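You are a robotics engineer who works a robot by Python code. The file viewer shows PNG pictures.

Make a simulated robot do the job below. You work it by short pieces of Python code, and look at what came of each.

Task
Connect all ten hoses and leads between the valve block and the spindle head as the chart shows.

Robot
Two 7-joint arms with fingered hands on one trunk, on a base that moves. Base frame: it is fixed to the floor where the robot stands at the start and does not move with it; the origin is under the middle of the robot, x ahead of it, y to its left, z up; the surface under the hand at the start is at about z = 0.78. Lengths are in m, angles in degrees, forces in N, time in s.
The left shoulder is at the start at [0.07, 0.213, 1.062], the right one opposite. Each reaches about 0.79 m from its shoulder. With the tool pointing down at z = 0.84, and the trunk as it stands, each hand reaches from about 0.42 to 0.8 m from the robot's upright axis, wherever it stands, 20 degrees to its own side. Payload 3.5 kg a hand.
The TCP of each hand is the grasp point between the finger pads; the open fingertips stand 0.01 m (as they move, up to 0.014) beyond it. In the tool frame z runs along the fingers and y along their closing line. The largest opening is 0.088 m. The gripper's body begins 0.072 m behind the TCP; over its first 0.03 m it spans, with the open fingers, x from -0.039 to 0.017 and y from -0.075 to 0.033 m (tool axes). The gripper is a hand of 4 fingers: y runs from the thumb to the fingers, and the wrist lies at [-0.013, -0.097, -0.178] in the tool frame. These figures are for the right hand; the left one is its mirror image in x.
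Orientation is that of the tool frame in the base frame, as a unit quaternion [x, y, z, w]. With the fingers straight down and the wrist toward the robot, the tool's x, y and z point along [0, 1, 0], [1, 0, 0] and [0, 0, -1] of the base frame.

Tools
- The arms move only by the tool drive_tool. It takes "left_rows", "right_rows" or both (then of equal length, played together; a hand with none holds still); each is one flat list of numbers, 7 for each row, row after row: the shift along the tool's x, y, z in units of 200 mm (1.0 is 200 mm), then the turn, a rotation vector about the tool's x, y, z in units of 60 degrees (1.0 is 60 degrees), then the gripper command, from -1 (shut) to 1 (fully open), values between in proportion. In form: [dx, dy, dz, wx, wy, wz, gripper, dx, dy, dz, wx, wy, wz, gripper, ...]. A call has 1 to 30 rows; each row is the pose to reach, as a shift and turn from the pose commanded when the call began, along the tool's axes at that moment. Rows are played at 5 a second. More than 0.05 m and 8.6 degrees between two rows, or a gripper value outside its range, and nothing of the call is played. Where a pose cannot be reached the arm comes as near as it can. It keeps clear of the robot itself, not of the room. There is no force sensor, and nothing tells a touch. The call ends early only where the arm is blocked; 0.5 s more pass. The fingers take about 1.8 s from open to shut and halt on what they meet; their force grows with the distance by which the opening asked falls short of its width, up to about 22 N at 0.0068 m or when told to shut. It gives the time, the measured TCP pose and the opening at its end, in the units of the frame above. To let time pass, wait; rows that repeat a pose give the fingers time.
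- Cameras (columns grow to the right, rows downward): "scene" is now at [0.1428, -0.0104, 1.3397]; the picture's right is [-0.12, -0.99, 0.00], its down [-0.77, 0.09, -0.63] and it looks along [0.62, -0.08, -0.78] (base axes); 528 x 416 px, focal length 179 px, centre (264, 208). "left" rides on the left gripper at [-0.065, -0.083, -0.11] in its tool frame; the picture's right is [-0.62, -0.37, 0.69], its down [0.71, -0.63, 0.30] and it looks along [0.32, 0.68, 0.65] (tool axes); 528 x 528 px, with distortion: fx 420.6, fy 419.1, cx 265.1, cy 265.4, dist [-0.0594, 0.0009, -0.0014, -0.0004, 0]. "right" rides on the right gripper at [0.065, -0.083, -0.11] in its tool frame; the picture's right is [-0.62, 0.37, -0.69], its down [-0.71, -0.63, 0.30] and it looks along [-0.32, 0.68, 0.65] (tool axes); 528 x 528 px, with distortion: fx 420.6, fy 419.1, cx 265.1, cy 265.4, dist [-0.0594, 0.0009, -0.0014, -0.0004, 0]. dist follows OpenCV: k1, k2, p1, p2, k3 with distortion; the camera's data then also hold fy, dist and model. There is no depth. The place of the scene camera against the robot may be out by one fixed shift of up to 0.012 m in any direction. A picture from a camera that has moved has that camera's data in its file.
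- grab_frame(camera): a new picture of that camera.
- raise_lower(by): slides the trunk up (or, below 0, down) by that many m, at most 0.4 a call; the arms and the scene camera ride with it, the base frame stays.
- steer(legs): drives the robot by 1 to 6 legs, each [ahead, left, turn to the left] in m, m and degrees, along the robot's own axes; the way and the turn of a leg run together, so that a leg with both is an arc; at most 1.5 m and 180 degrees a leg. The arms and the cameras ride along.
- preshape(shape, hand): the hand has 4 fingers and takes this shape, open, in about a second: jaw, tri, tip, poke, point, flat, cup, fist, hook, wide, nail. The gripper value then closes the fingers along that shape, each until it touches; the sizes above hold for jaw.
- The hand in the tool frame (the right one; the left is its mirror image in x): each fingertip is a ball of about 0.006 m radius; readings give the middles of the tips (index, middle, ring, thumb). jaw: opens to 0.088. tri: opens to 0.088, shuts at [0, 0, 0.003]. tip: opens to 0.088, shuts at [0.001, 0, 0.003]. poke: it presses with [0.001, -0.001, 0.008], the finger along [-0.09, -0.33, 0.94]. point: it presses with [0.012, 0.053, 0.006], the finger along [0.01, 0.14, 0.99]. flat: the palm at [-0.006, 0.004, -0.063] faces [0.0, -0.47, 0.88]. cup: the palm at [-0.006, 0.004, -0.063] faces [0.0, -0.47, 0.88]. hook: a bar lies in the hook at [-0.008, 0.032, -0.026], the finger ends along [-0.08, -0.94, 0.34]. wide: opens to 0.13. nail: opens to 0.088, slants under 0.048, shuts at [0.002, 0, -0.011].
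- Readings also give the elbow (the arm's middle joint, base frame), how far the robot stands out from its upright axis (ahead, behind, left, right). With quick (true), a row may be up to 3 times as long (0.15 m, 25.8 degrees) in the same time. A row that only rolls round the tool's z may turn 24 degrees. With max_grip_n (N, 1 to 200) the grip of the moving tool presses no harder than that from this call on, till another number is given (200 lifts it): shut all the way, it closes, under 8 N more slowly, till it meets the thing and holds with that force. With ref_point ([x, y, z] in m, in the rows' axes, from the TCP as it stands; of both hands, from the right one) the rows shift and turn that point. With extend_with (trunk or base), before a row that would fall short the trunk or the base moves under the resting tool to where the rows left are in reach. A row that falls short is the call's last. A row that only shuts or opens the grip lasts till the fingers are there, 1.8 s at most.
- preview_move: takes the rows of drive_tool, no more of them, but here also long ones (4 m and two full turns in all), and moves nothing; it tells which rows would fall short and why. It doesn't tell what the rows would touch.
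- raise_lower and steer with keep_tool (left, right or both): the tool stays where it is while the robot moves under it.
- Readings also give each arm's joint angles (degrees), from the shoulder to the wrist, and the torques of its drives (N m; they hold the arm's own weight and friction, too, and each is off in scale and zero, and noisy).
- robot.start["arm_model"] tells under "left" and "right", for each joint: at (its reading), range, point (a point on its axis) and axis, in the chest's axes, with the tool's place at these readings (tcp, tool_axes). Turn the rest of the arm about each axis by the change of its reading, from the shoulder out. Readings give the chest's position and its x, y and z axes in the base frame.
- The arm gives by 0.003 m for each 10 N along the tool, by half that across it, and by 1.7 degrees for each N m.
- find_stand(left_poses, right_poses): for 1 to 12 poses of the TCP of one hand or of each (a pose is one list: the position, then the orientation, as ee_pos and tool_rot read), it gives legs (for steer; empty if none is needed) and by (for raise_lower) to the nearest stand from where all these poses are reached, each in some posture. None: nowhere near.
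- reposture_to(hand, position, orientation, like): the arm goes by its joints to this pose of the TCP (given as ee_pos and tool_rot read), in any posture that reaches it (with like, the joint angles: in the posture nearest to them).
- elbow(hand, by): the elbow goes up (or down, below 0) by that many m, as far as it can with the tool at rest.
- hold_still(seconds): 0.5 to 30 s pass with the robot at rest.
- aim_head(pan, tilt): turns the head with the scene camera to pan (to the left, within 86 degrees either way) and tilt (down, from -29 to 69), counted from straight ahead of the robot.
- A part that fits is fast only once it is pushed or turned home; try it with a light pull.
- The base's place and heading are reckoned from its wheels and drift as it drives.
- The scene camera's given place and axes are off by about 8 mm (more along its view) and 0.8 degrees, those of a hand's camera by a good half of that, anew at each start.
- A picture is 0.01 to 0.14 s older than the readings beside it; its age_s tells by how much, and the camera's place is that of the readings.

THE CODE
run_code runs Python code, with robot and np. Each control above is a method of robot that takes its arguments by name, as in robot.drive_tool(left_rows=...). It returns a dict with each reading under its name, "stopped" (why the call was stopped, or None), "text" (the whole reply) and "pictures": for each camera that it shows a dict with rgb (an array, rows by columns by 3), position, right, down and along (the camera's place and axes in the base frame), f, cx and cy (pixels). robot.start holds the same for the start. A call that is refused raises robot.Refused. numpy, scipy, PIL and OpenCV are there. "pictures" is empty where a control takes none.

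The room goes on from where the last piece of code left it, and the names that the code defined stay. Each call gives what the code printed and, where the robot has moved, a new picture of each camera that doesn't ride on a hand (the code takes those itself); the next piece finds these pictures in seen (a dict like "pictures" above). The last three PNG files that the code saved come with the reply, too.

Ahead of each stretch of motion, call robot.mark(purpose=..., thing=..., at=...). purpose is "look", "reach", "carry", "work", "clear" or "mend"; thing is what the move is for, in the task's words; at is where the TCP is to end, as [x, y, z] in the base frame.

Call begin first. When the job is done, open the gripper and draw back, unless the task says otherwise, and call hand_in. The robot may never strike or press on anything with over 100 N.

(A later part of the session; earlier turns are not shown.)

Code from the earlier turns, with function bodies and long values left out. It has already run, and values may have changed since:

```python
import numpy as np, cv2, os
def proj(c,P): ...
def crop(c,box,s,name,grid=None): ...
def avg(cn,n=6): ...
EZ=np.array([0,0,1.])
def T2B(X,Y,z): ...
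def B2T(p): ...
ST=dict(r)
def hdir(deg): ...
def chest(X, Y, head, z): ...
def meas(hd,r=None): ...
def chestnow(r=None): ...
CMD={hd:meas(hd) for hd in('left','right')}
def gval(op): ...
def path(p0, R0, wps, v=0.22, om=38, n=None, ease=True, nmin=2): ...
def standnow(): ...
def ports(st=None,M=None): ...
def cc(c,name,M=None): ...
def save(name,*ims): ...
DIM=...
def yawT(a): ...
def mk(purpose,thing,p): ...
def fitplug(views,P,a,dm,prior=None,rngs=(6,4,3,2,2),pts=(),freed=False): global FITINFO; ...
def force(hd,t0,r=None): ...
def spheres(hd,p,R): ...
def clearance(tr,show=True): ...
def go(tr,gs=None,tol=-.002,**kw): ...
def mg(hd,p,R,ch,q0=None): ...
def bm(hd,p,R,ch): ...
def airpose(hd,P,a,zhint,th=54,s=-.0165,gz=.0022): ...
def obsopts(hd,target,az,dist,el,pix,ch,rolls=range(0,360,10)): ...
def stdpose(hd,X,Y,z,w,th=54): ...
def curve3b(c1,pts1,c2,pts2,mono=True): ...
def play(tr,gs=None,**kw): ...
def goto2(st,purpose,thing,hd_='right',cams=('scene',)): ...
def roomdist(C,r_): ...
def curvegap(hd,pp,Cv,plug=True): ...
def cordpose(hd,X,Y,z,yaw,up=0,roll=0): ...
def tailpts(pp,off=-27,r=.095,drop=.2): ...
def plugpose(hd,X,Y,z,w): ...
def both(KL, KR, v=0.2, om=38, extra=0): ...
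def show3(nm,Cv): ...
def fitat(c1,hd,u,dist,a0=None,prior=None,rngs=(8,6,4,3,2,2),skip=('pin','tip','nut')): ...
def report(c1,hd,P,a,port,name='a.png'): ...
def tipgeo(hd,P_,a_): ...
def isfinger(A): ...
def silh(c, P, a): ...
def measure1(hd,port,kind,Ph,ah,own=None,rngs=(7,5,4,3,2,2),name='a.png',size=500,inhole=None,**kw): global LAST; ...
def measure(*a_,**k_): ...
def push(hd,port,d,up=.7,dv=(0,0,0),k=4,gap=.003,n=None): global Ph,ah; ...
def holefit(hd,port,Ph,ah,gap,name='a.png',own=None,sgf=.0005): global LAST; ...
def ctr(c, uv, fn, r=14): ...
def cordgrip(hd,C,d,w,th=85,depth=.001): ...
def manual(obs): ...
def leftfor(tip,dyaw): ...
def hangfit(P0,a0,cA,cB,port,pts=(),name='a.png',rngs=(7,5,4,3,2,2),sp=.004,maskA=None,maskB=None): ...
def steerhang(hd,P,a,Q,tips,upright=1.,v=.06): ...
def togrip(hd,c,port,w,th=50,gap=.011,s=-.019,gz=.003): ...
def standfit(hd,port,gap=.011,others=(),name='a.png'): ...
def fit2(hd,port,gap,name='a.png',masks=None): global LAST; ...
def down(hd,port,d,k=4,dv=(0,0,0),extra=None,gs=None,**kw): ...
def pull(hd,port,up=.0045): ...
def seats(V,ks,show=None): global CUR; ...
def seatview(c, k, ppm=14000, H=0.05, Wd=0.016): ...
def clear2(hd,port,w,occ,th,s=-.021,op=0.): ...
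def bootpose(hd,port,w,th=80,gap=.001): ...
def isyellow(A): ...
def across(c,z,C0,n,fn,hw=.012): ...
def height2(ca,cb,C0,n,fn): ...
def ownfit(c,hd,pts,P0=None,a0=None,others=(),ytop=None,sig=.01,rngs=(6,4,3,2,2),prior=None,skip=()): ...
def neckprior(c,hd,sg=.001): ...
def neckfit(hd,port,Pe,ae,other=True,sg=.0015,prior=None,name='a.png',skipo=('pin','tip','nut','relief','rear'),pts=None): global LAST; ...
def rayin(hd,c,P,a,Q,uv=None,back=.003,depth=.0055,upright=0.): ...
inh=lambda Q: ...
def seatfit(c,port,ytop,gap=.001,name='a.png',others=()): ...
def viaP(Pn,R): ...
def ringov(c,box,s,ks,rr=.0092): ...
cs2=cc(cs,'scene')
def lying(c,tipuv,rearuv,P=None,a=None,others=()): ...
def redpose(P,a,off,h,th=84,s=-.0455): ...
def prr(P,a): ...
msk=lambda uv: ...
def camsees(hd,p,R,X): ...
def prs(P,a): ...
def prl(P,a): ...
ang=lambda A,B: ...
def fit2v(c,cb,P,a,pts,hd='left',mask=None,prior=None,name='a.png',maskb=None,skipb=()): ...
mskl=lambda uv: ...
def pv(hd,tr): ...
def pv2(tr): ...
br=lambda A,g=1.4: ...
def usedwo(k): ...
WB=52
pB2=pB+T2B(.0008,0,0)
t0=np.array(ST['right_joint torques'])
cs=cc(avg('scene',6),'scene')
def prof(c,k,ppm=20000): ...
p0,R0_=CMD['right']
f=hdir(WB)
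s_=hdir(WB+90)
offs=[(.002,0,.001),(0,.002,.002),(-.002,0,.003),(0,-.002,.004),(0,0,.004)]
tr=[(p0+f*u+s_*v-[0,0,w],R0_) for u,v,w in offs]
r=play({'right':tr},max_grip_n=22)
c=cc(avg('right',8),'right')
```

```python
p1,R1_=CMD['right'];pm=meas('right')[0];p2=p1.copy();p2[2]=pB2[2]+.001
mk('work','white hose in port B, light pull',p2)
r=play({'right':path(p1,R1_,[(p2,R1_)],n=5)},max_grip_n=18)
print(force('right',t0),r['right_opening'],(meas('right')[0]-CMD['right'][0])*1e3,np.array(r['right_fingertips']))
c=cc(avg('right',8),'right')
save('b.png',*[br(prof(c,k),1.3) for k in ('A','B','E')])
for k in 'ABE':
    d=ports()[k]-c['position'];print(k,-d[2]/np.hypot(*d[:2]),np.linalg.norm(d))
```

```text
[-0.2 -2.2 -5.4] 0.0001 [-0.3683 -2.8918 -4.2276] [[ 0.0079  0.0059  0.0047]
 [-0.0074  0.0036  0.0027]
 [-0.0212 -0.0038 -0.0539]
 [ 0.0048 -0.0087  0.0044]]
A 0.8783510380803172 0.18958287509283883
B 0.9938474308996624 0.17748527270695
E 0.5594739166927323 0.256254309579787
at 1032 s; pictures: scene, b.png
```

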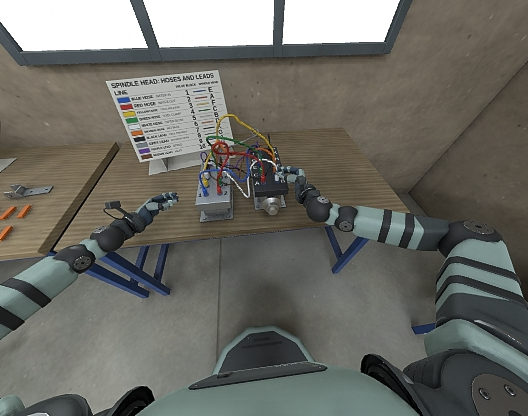

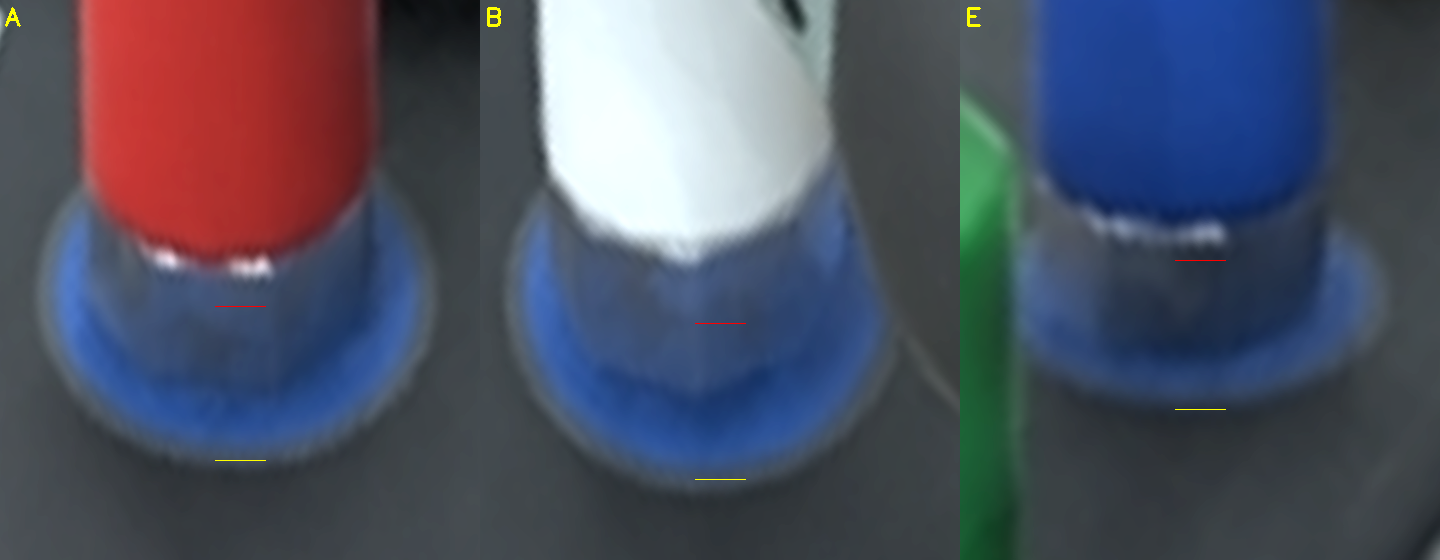

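```python
cs=cc(avg('scene',12),'scene');cl=cc(avg('left',4),'left')
save('a.png',crop(cs,(190,105,280,195),11,None,grid=10))
save('b.png',crop(cs2,(75,155,235,255),9,None,grid=10))
save('c.png',br(cl['rgb'],1.3),c['rgb'])
```

```text
at 1032 s; pictures: a.png, b.png, c.png
```

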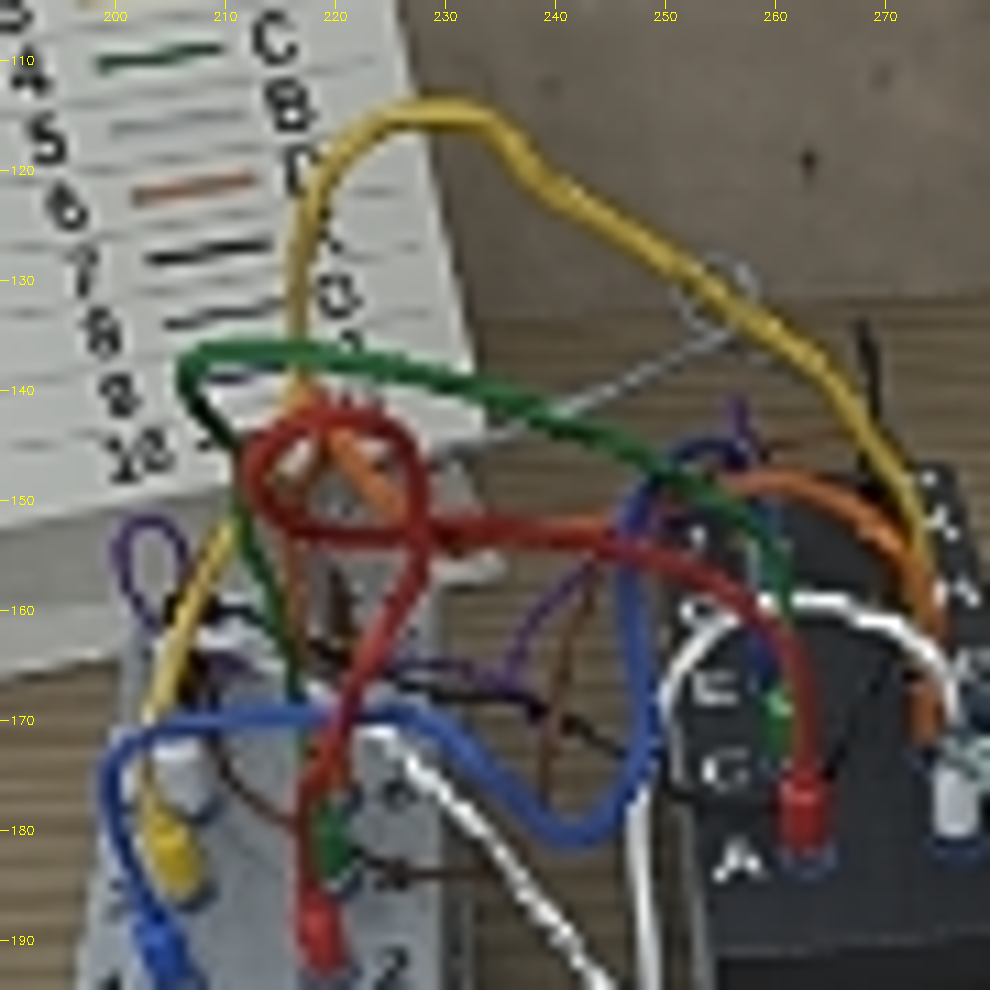

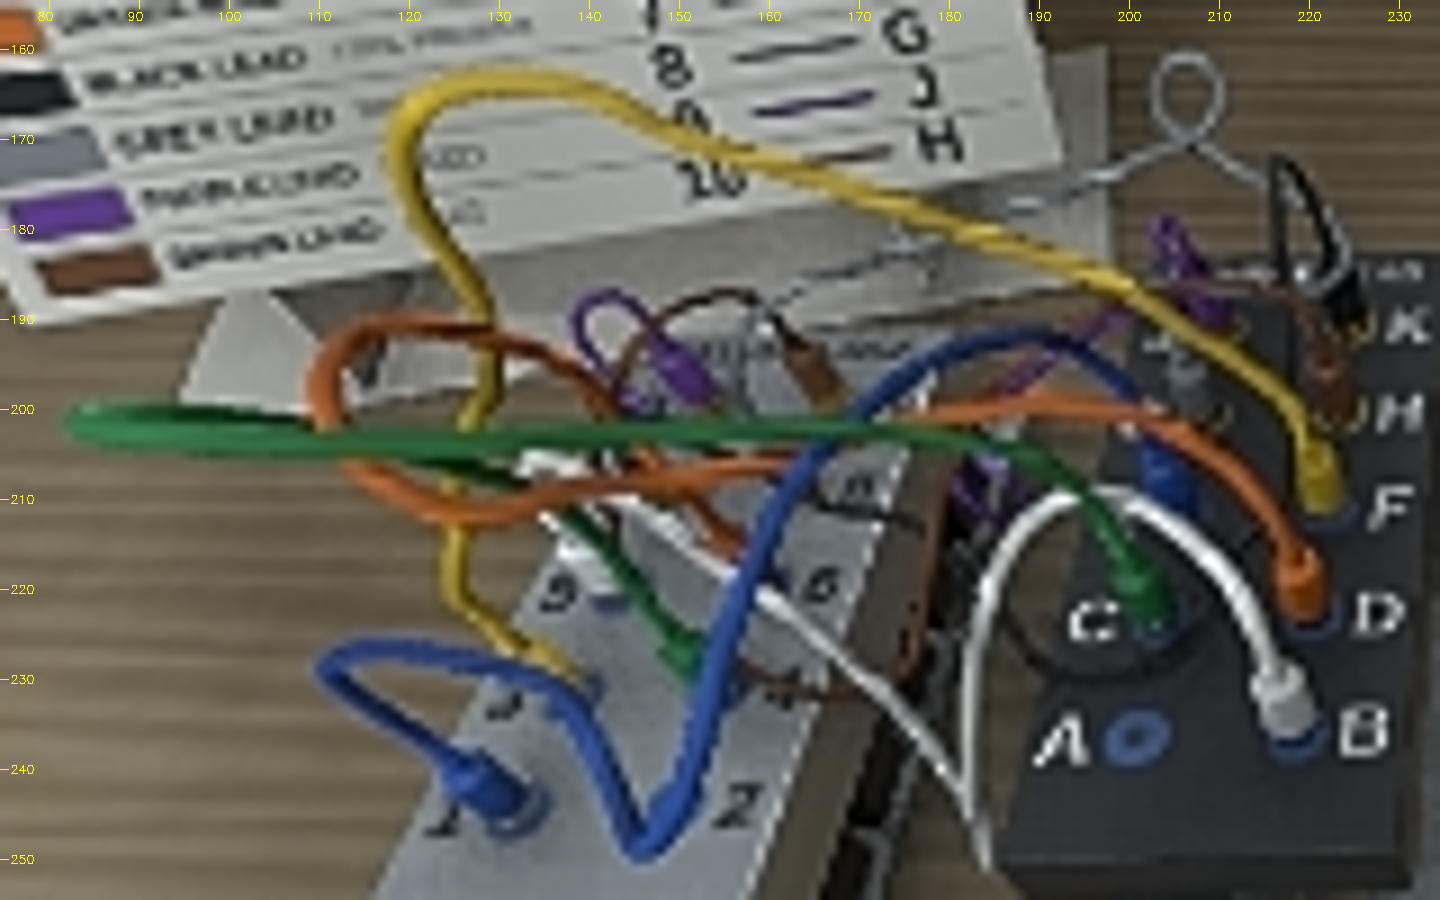

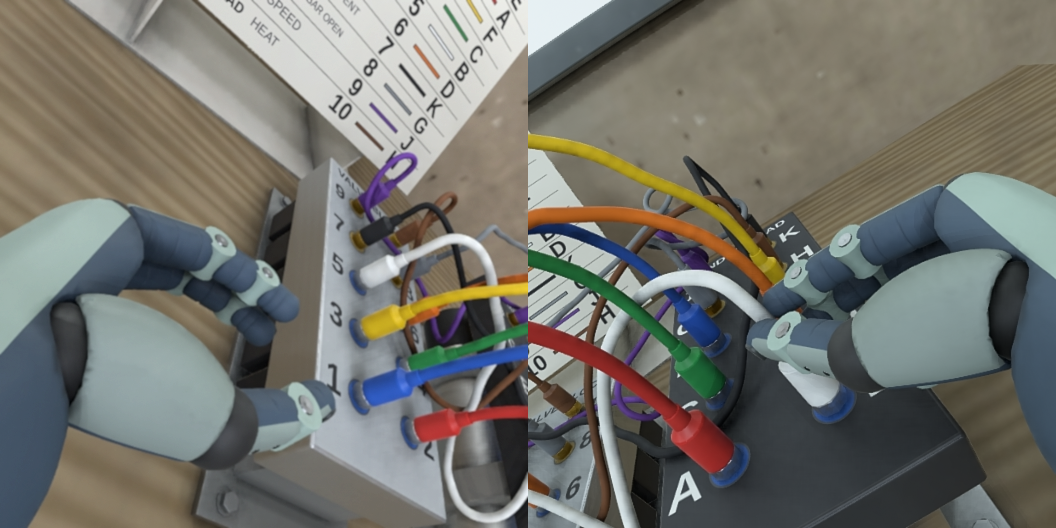

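```python
c=cc(avg('right',10),'right')
save('a.png',*[br(seatview(c,k,ppm=9000),1.4) for k in ('10','8','G','J','E')])
Yc=curve3b(cs,[(204,179),(203,171),(206,163),(211,153),(215,145),(216.5,133),(218.5,121),(225,115),(233,115.5),(240,122),(252,130),(264,138)],cs2,[(133,226),(125,220),(125,211),(129,197),(127,186),(121,177),(119,169),(124,164),(135,163),(148,169),(170,177),(195,185),(210,193)])
Oc=curve3b(cs,[(218,167),(216,157),(216.5,149),(218,141),(221,145),(226,151)],cs2,[(154,214),(148,207),(141,198),(134,193),(120,190),(112,192),(110,199),(115,208),(128,211),(145,208)])
Gc=curve3b(cl,[(438,257),(460,251),(478,243),(494,226),(512,243),(527,253)],cs2,[(158,200),(157,194),(159,189),(166,185),(175,182),(187,178),(198,174)])
Brc=curve3b(cl,[(435,219),(449,209),(456,198),(448,195),(435,210),(421,237),(412,265),(406,295)],cs2,[(162,192),(159,189),(155,187),(150,188),(146,191),(143.5,196),(142.5,203),(143,212),(146,219)])
Pc=curve3b(cl,[(396,182),(410,171),(416,160),(408,155),(392,163),(377,185),(368,207)],cs2,[(148,192),(146,189),(143,187),(140,188),(138.5,191),(140,195),(143,199),(147,201)])
for nm,C_ in (('yellow',Yc),('orange',Oc),('grey',Gc),('brown',Brc),('purple',Pc)):
    print(nm,[tuple(B2T(x[:3]).round(3))+(round(x[3]*1e3),) for x in C_].__repr__().replace('np.float64','').replace('(','').replace('),',',').replace(')',''))
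```

```text
yellow [0.518, 0.334, 0.898, 0, 0.509, 0.325, 0.942, 0, 0.511, 0.307, 0.972, 0, 0.517, 0.284, 1.005, 0, 0.517, 0.266, 1.032, 0, 0.518, 0.254, 1.069, 0, 0.515, 0.241, 1.105, 0, 0.509, 0.22, 1.122, 0, 0.519, 0.2, 1.115, 0, 0.526, 0.183, 1.094, 0, 0.532, 0.15, 1.065, 0, 0.543, 0.113, 1.031, 0]
orange [0.554, 0.281, 0.92, 0, 0.552, 0.279, 0.965, 0, 0.538, 0.268, 1.005, 0, 0.508, 0.253, 1.05, 0, 0.446, 0.237, 1.074, 0, 0.452, 0.228, 1.051, 0]
grey [0.609, 0.287, 0.903, 3, 0.607, 0.282, 0.917, 0, 0.61, 0.279, 0.93, 0, 0.643, 0.259, 0.941, 0, 0.67, 0.21, 0.94, 0, 0.684, 0.176, 0.944, 0]
brown [0.648, 0.29, 0.907, 0, 0.647, 0.293, 0.921, 0, 0.643, 0.301, 0.931, 0, 0.625, 0.319, 0.931, 0, 0.608, 0.326, 0.922, 0, 0.587, 0.326, 0.908, 0, 0.568, 0.323, 0.898, 0, 0.553, 0.315, 0.886, 0]
purple [0.651, 0.338, 0.902, 0, 0.652, 0.339, 0.915, 0, 0.652, 0.344, 0.924, 0, 0.649, 0.353, 0.922, 0, 0.641, 0.359, 0.911, 0, 0.633, 0.355, 0.895, 0, 0.63, 0.344, 0.879, 0]
at 1032 s; pictures: a.png
```

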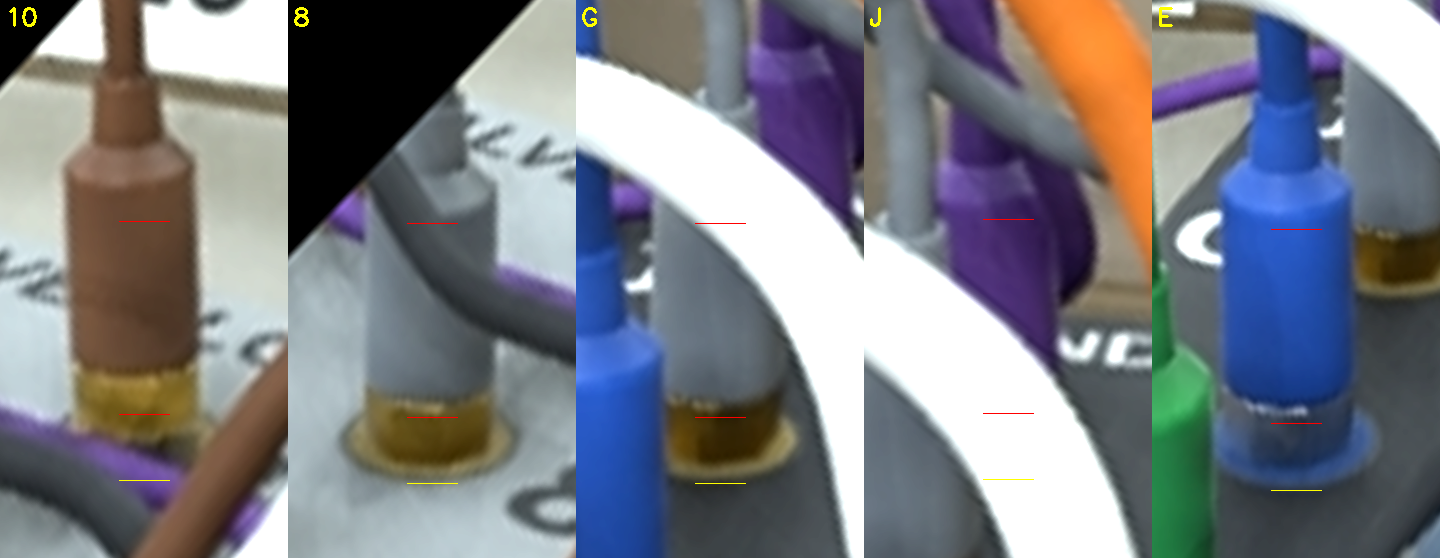

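```python
cl=cc(avg('left',10),'left')
save('a.png',br(crop(c,(0,370,100,470),8,None,grid=10),1.3),br(crop(cl,(350,190,450,290),8,None,grid=10),1.5))
Q10=ports()['10'];print(proj(c,Q10),proj(cl,Q10),B2T(Q10),B2T(c['position']),B2T(cl['position']))
```

```text
[ 50.9792 412.3959] [388.0852 243.7094] [0.6544 0.287  0.8594] [0.3574 0.0521 1.0207] [0.3505 0.5025 0.9872]
at 1032 s; pictures: a.png
```

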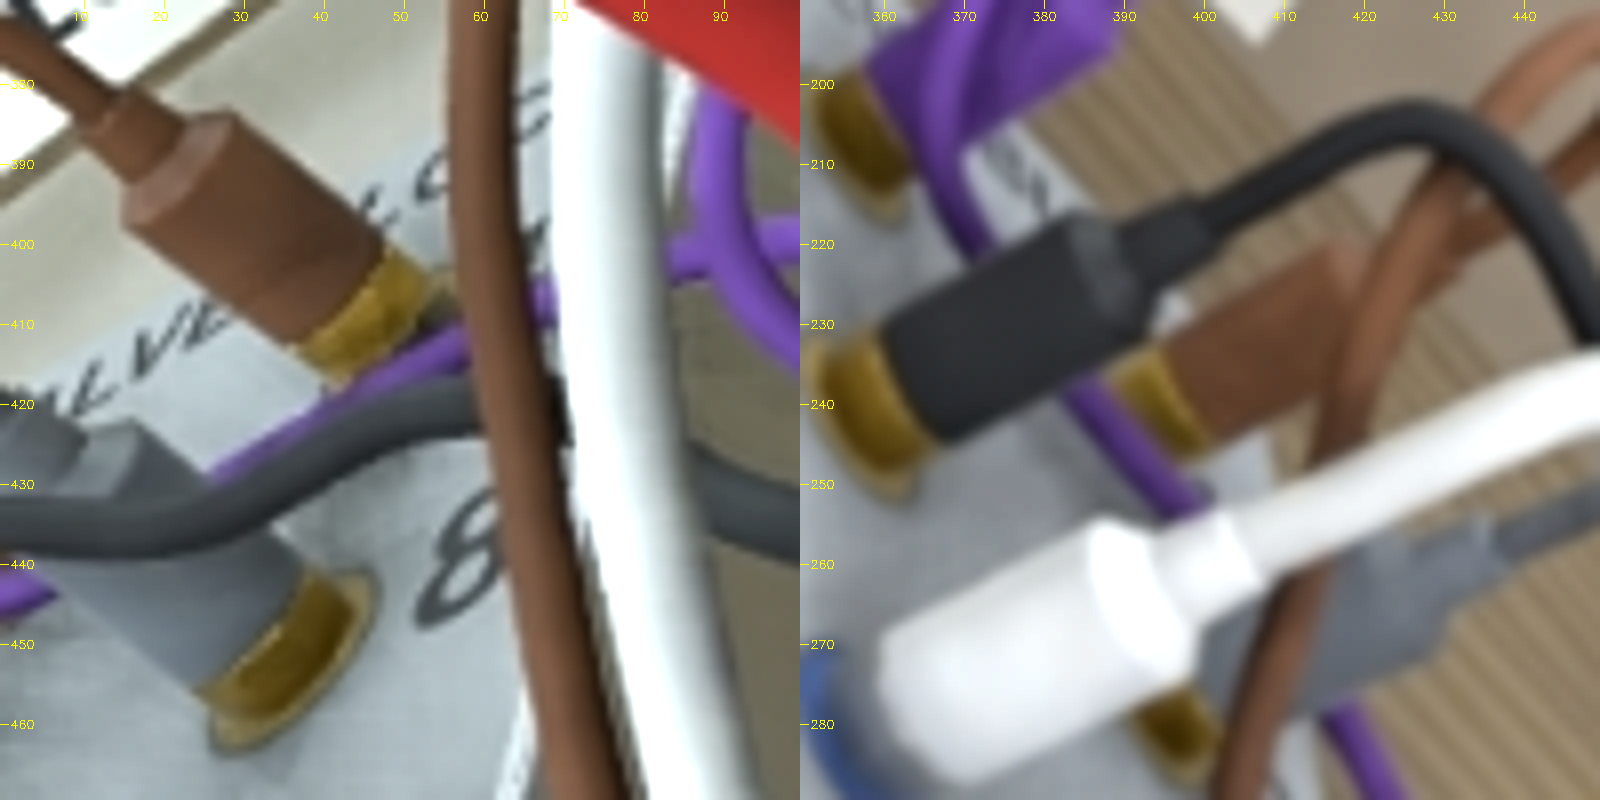

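```python
Pf=curve3b(cl,[(372,220),(384,238),(390,245),(397,252),(407,266),(417,280)],c,[(-15,453),(2,445),(28,429),(42,420),(50,415.5),(58,411.5),(68,407),(84,402)])
for x in Pf:print((B2T(x[:3]-Q10)*1e3).round(1),round(x[3]*1e3,1))
CUR='brown';dm=DIM['lead']
Pb,ab=fitplug([(c,None,['pin','tip']),(cl,None,['pin','tip'])],Q10+[0,0,.004],-EZ,dm,lambda P,a:np.r_[(P-Q10)[:2]/.002,(a+EZ)/.04],rngs=(4,3,2,2));print(B2T(Pb-Q10)*1e3,np.degrees(B2T(ab)[:2]))
# clearances of the left hand at 10, from stands further ahead
curves={'yel':Yc[:,:3],'ora':Oc[:,:3],'grey':Gc[:,:3],'pur':Pc[:,:3],'brn':Brc[2:,:3],'blk':np.array([T2B(.61,.337,.895),T2B(.606,.333,.925),T2B(.595,.31,.92),T2B(.59,.27,.885)]),'wht':np.array([T2B(.566,.336,.895),T2B(.56,.33,.935),T2B(.55,.30,.945),T2B(.52,.26,.915)])}
with usedwo('10'):
 for th in (40,50,60):
  for w in (-60,-75,-90,-105,-120):
    p,R=airpose('left',Q10+[0,0,.002],-EZ,hdir(w),th=th,s=-.039,gz=.001)
    out=[bm('left',p,R,chest(*st,1.06)) for st in ((-.142,.176,0),(-.07,.18,0),(-.01,.2,0))]
    d=roomdist(*spheres('left',p,R))
    print(th,w,out,{k:round(v*1e3) for k,v in d.items() if v<.04},{k:curvegap('left',(p,R),v,False) for k,v in curves.items()})
```

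```text
[-26.5  46.2  14.4] 0.7
[-26.6  25.8  12. ] 0.0
[-21.7  13.3   9.6] 0.0
[-21.7   3.3   9.8] 0.0
[-14.1 -21.4   4.4] 0.0
[-18.9 -37.2   4.1] 0.0
[-1.191  -0.0883  5.5433] [ 1.4536 -1.5833]
40 -60 [24, 43, 49] {'valve': 28, 'plugs': 3} {'yel': 18, 'ora': 20, 'grey': 3, 'pur': -11, 'brn': 9, 'blk': 9, 'wht': 8}
40 -75 [-99, 45, 53] {'valve': 28, 'plugs': 7} {'yel': 29, 'ora': 22, 'grey': 9, 'pur': -1, 'brn': 1, 'blk': 7, 'wht': 19}
40 -90 [-99, 42, 52] {'valve': 28, 'plugs': 9} {'yel': 41, 'ora': 38, 'grey': 11, 'pur': 3, 'brn': -9, 'blk': 7, 'wht': 37}
40 -105 [-99, -99, 48] {'valve': 28, 'plugs': 13} {'yel': 60, 'ora': 59, 'grey': 16, 'pur': 12, 'brn': -8, 'blk': 15, 'wht': 53}
40 -120 [-99, -99, 34] {'valve': 28, 'plugs': 15} {'yel': 82, 'ora': 75, 'grey': 20, 'pur': 6, 'brn': 1, 'blk': 24, 'wht': 66}
50 -60 [34, 49, 52] {'valve': 27, 'plugs': -3} {'yel': 16, 'ora': 11, 'grey': 5, 'pur': -11, 'brn': 2, 'blk': -1, 'wht': -3}
50 -75 [-99, 49, 57] {'valve': 27, 'plugs': 2} {'yel': 32, 'ora': 30, 'grey': 9, 'pur': -11, 'brn': -5, 'blk': -3, 'wht': 14}
50 -90 [-99, 44, 55] {'valve': 27, 'plugs': 2} {'yel': 52, 'ora': 53, 'grey': 11, 'pur': -2, 'brn': -10, 'blk': 1, 'wht': 37}
50 -105 [-99, -99, 50] {'valve': 27, 'plugs': 8} {'yel': 76, 'ora': 71, 'grey': 17, 'pur': 4, 'brn': -3, 'blk': 13, 'wht': 54}
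50 -120 [-99, -99, 17] {'valve': 27, 'plugs': 15} {'yel': 101, 'ora': 76, 'grey': 20, 'pur': -3, 'brn': 6, 'blk': 25, 'wht': 67}
60 -60 [39, 53, 49] {'valve': 27, 'plugs': -7} {'yel': 12, 'ora': 16, 'grey': 4, 'pur': -7, 'brn': -5, 'blk': -11, 'wht': -10}
60 -75 [-99, 52, 58] {'valve': 27, 'plugs': -3} {'yel': 37, 'ora': 43, 'grey': 8, 'pur': -16, 'brn': -10, 'blk': -14, 'wht': 13}
60 -90 [-99, 40, 58] {'valve': 27, 'plugs': -3} {'yel': 63, 'ora': 67, 'grey': 12, 'pur': -3, 'brn': -5, 'blk': -2, 'wht': 39}
60 -105 [-99, -99, 49] {'valve': 27, 'plugs': 5} {'yel': 90, 'ora': 71, 'grey': 17, 'pur': -4, 'brn': 3, 'blk': 13, 'wht': 55}
60 -120 [-99, -99, -99] {'valve': 27, 'plugs': 14} {'yel': 111, 'ora': 77, 'grey': 20, 'pur': -11, 'brn': 11, 'blk': 26, 'wht': 67}
at 1032 s; pictures: none, as the robot has not moved
```

```python
S10=(-.01,.195,0);ch10=chest(*S10,chestnow()[0][2])
def unride(p,R,chX):
    c0,Rc0_=chestnow();M_=Rc0_@chX[1].T;return c0+M_@(p-chX[0]),M_@R
QK=ports()['K'];Rn=CMD['right'][1];res=[]
for az in (-135,-125,-115):
  for el in (16,22):
    for dist in (.24,.29):
      for pix in ((90,420),(130,440),(120,300),(150,150)):
        for p,R in obsopts('right',QK+[0,0,.015],az,dist,el,pix,ch10,rolls=range(0,360,10)):
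            cost=ang(Rn,R)
            if cost>45:continue
            m_=mg('right',p,R,ch10)
            if m_<15:continue
            pu,Ru=unride(p,R,ch10)
            d=min(min(roomdist(*spheres('right',pu+(p-pu)*s,R)).values()) for s in (0,.5,1))
            if d<.025:continue
            res.append((round(cost),az,el,dist,pix,m_,round(d*1e3),B2T(p).round(3),B2T(pu).round(3),round(yawT(R[:,2])),p,R))
res.sort(key=lambda x:x[0]);print(len(res))
for x in res[:12]:print(x[:-2])
for w,th in ((-95,50),(-100,45),(-108,42)):
    p,R=stdpose('left',.63,.46,.975,w,th=th);pu,Ru=unride(p,R,ch10);print(w,th,bm('left',p,R,ch10),B2T(pu),{k:round(v*1e3) for k,v in roomdist(*spheres('left',p,R)).items() if v<.08})
```

```text
276
(10, -135, 22, 0.24, (90, 420), 47, 64, array([ 0.622, -0.031,  0.923]), array([ 0.496, -0.049,  0.921]), 61)
(10, -135, 22, 0.29, (90, 420), 40, 101, array([ 0.589, -0.064,  0.942]), array([ 0.463, -0.082,  0.94 ]), 61)
(13, -135, 22, 0.24, (90, 420), 43, 60, array([ 0.616, -0.029,  0.916]), array([ 0.49 , -0.047,  0.913]), 58)
(13, -135, 22, 0.29, (90, 420), 36, 97, array([ 0.583, -0.062,  0.934]), array([ 0.457, -0.08 ,  0.932]), 58)
(14, -135, 16, 0.24, (90, 420), 50, 59, array([ 0.619, -0.031,  0.91 ]), array([ 0.493, -0.049,  0.907]), 60)
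(14, -135, 16, 0.29, (90, 420), 43, 84, array([ 0.585, -0.065,  0.923]), array([ 0.46 , -0.083,  0.921]), 60)
(14, -135, 22, 0.24, (130, 440), 48, 62, array([ 0.624, -0.024,  0.932]), array([ 0.498, -0.042,  0.93 ]), 60)
(14, -135, 22, 0.29, (130, 440), 41, 100, array([ 0.591, -0.057,  0.951]), array([ 0.466, -0.075,  0.949]), 60)
(15, -135, 16, 0.24, (90, 420), 48, 63, array([ 0.624, -0.032,  0.918]), array([ 0.498, -0.05 ,  0.916]), 62)
(15, -135, 16, 0.29, (90, 420), 47, 85, array([ 0.59 , -0.066,  0.932]), array([ 0.464, -0.084,  0.93 ]), 62)
(15, -135, 22, 0.24, (90, 420), 52, 67, array([ 0.627, -0.031,  0.932]), array([ 0.501, -0.049,  0.93 ]), 64)
(15, -135, 22, 0.29, (90, 420), 45, 105, array([ 0.594, -0.064,  0.951]), array([ 0.468, -0.082,  0.948]), 64)
-95 50 55 [0.5031 0.4418 0.9728] {}
-100 45 54 [0.5031 0.4418 0.9728] {}
-108 42 47 [0.5031 0.4418 0.9728] {}
at 1032 s; pictures: none, as the robot has not moved
```

```python
pK,RK=res[0][-2:];pKu,RKu=unride(pK+[0,0,.002],RK,ch10)
pL1,RL1=stdpose('left',.63,.46,.975,-103,th=44);pLu,RLu=unride(pL1,RL1,ch10)
p0,R0_=CMD['right'];p0u=p0-[0,0,.003]
trR=[(p0u,R0_)]*2+path(p0u,R0_,[(p0u-hdir(WB)*.04+[0,0,.002],R0_),(pKu,RKu)],v=.12)
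trL=path(*CMD['left'],[(pLu,RLu)],v=.15)
tr={'left':trL,'right':trR}
with usedwo('B'):w_=clearance(tr)
print(pv2(tr))
mk('clear','white hose at B',pKu)
r=go(tr,{'right':[gval(.024)]*len(trR),'left':[gval(.024)]*len(trL)},tol=-.01)
print(r['stopped'],r['right_opening'])
c=cc(avg('right',6),'right');cl=cc(avg('left',4),'left')
save('a.png',cl['rgb'],c['rgb'])
save('b.png',*[br(seatview(c,k,ppm=9000),1.3) for k in ('A','B','C','D','F','H')])
```

```text
rows 11 near: {'r-spindle': (19, 0), 'r-plugs': (17, 0)}
ok
rows 11 near: {'r-spindle': (19, 0), 'r-plugs': (6, 2)}
None 0.0232
at 1036 s; pictures: scene, a.png, b.png
```

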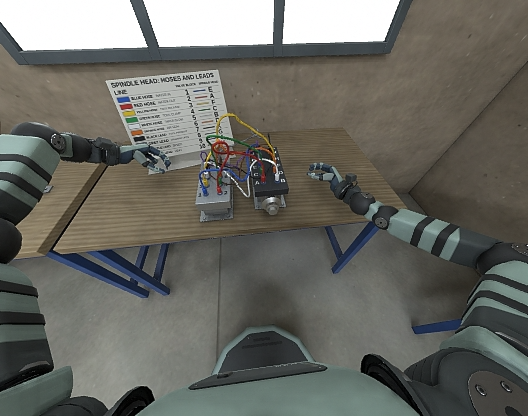

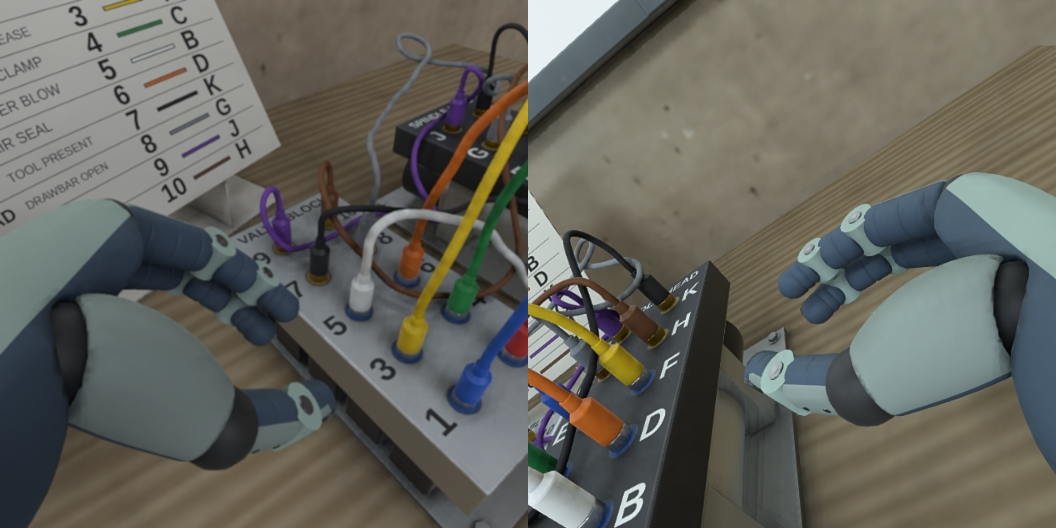

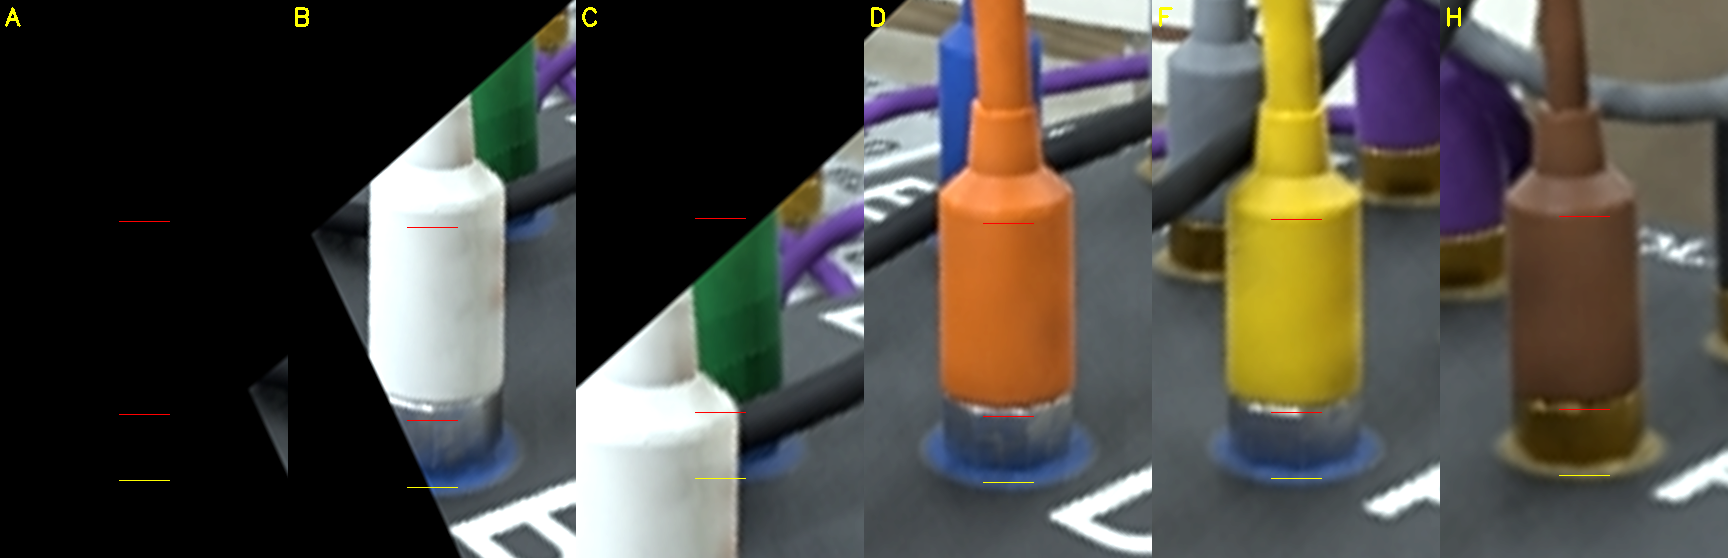

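```python
c=cc(avg('right',12),'right');cl=cc(avg('left',12),'left')
save('a.png',*[br(seatview(c,k,ppm=9000),1.6) for k in ('F','H','K','J','G')])
save('b.png',*[br(seatview(cl,k,ppm=9000),1.5) for k in ('1','3','4','5','6','7')])
```

```text
at 1036 s; pictures: a.png, b.png
```

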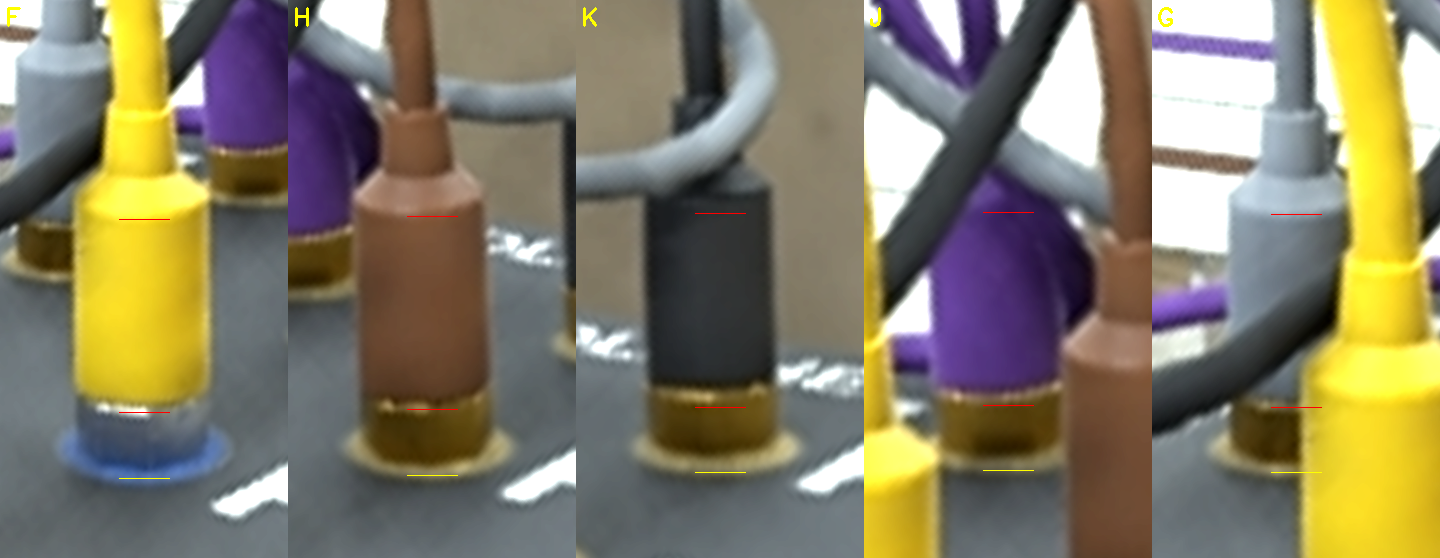

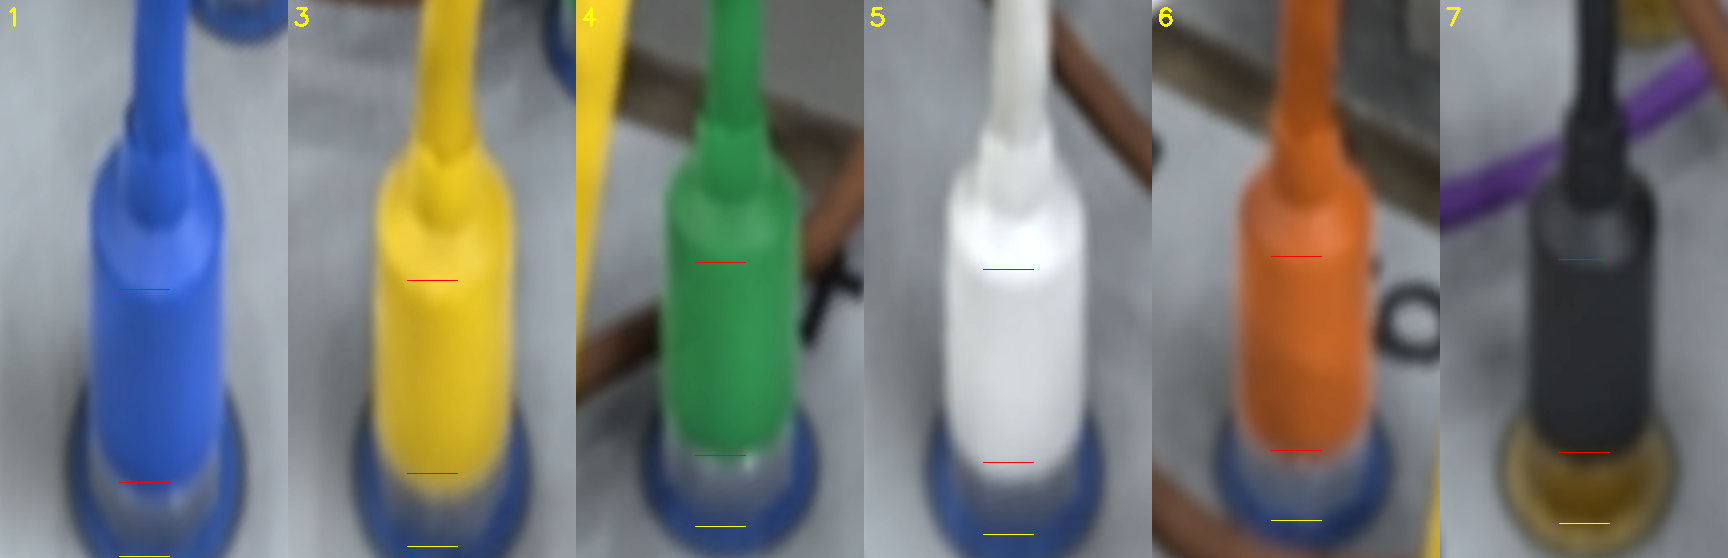

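```python
r=goto2(S10,'reach','brown lead plug at 10',hd_='left',cams=())
cs=cc(avg('scene',8),'scene');c=cc(avg('right',6),'right');cl=cc(avg('left',6),'left')
print(standnow(),B2T(meas('left')[0]),B2T(meas('right')[0]))
save('a.png',cl['rgb'],c['rgb'])
Pp=ports()
for k in ('H','K','J','G','F'):print(k,proj(c,Pp[k]).round(1),end=' ')
print()
for k in ('5','7','9','8','10','6'):print(k,proj(cl,Pp[k]).round(1),end=' ')
```

```text
ride 2.1 s None
resync left [-0.5  1.  -0.6] 0.09
resync right [0.2 0.2 0.1] 0.08
(np.float64(-0.009481718439074327), np.float64(0.196454261891775), np.float64(0.0), 1.0614) [0.633  0.4594 0.973 ] [ 0.6248 -0.029   0.922 ]
H [100. 502.] K [122.4 422.6] J [ 55.7 461.5] G [ 23.3 541.3] F [ 68.2 618.7] 
5 [543.4 432.2] 7 [476.7 378.6] 9 [420.3 333.6] 8 [522.7 336.7] 10 [466.6 298.2] 6 [587.9 382. ]
at 1038 s; pictures: scene, a.png
```

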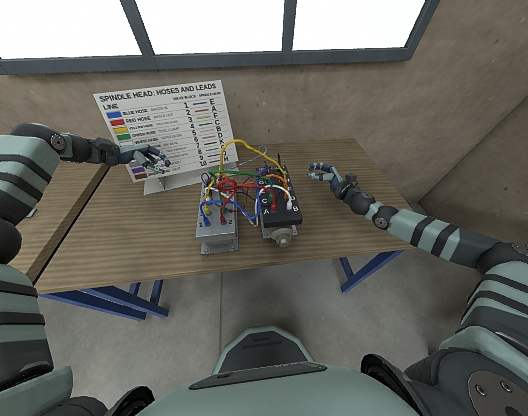

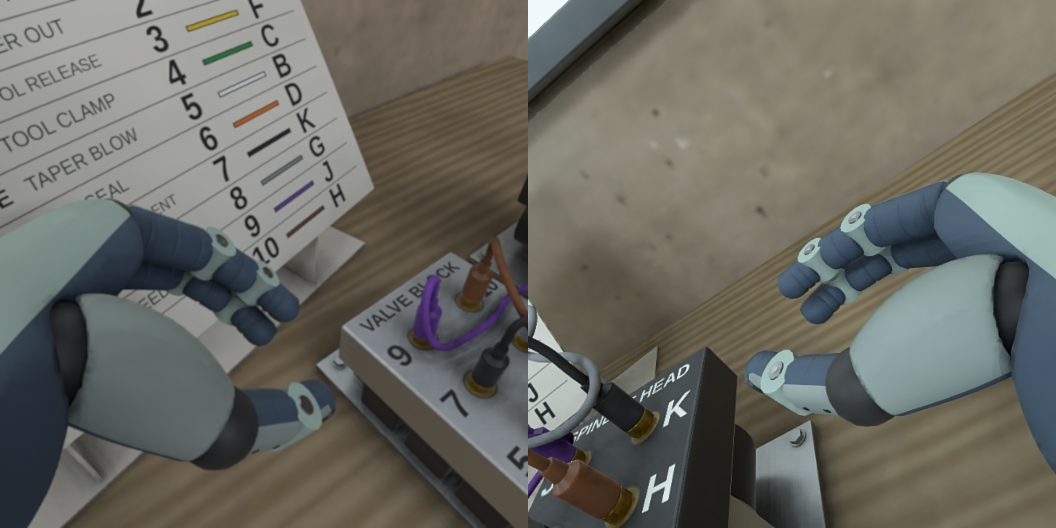

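```python
save('a.png',ringov(cl,(390,225,528,410),5,['7','9','10'],rr=.0098),ringov(c,(0,330,170,528),4.6,['H','K','J'],rr=.0098))
save('b.png',crop(cs,(190,130,310,235),9,None,grid=10))
save('c.png',*[br(seatview(c,k,ppm=12000),1.6) for k in ('H','K')],*[br(seatview(cl,k,ppm=12000),1.6) for k in ('7','10')])
```

```text
at 1038 s; pictures: a.png, b.png, c.png
```

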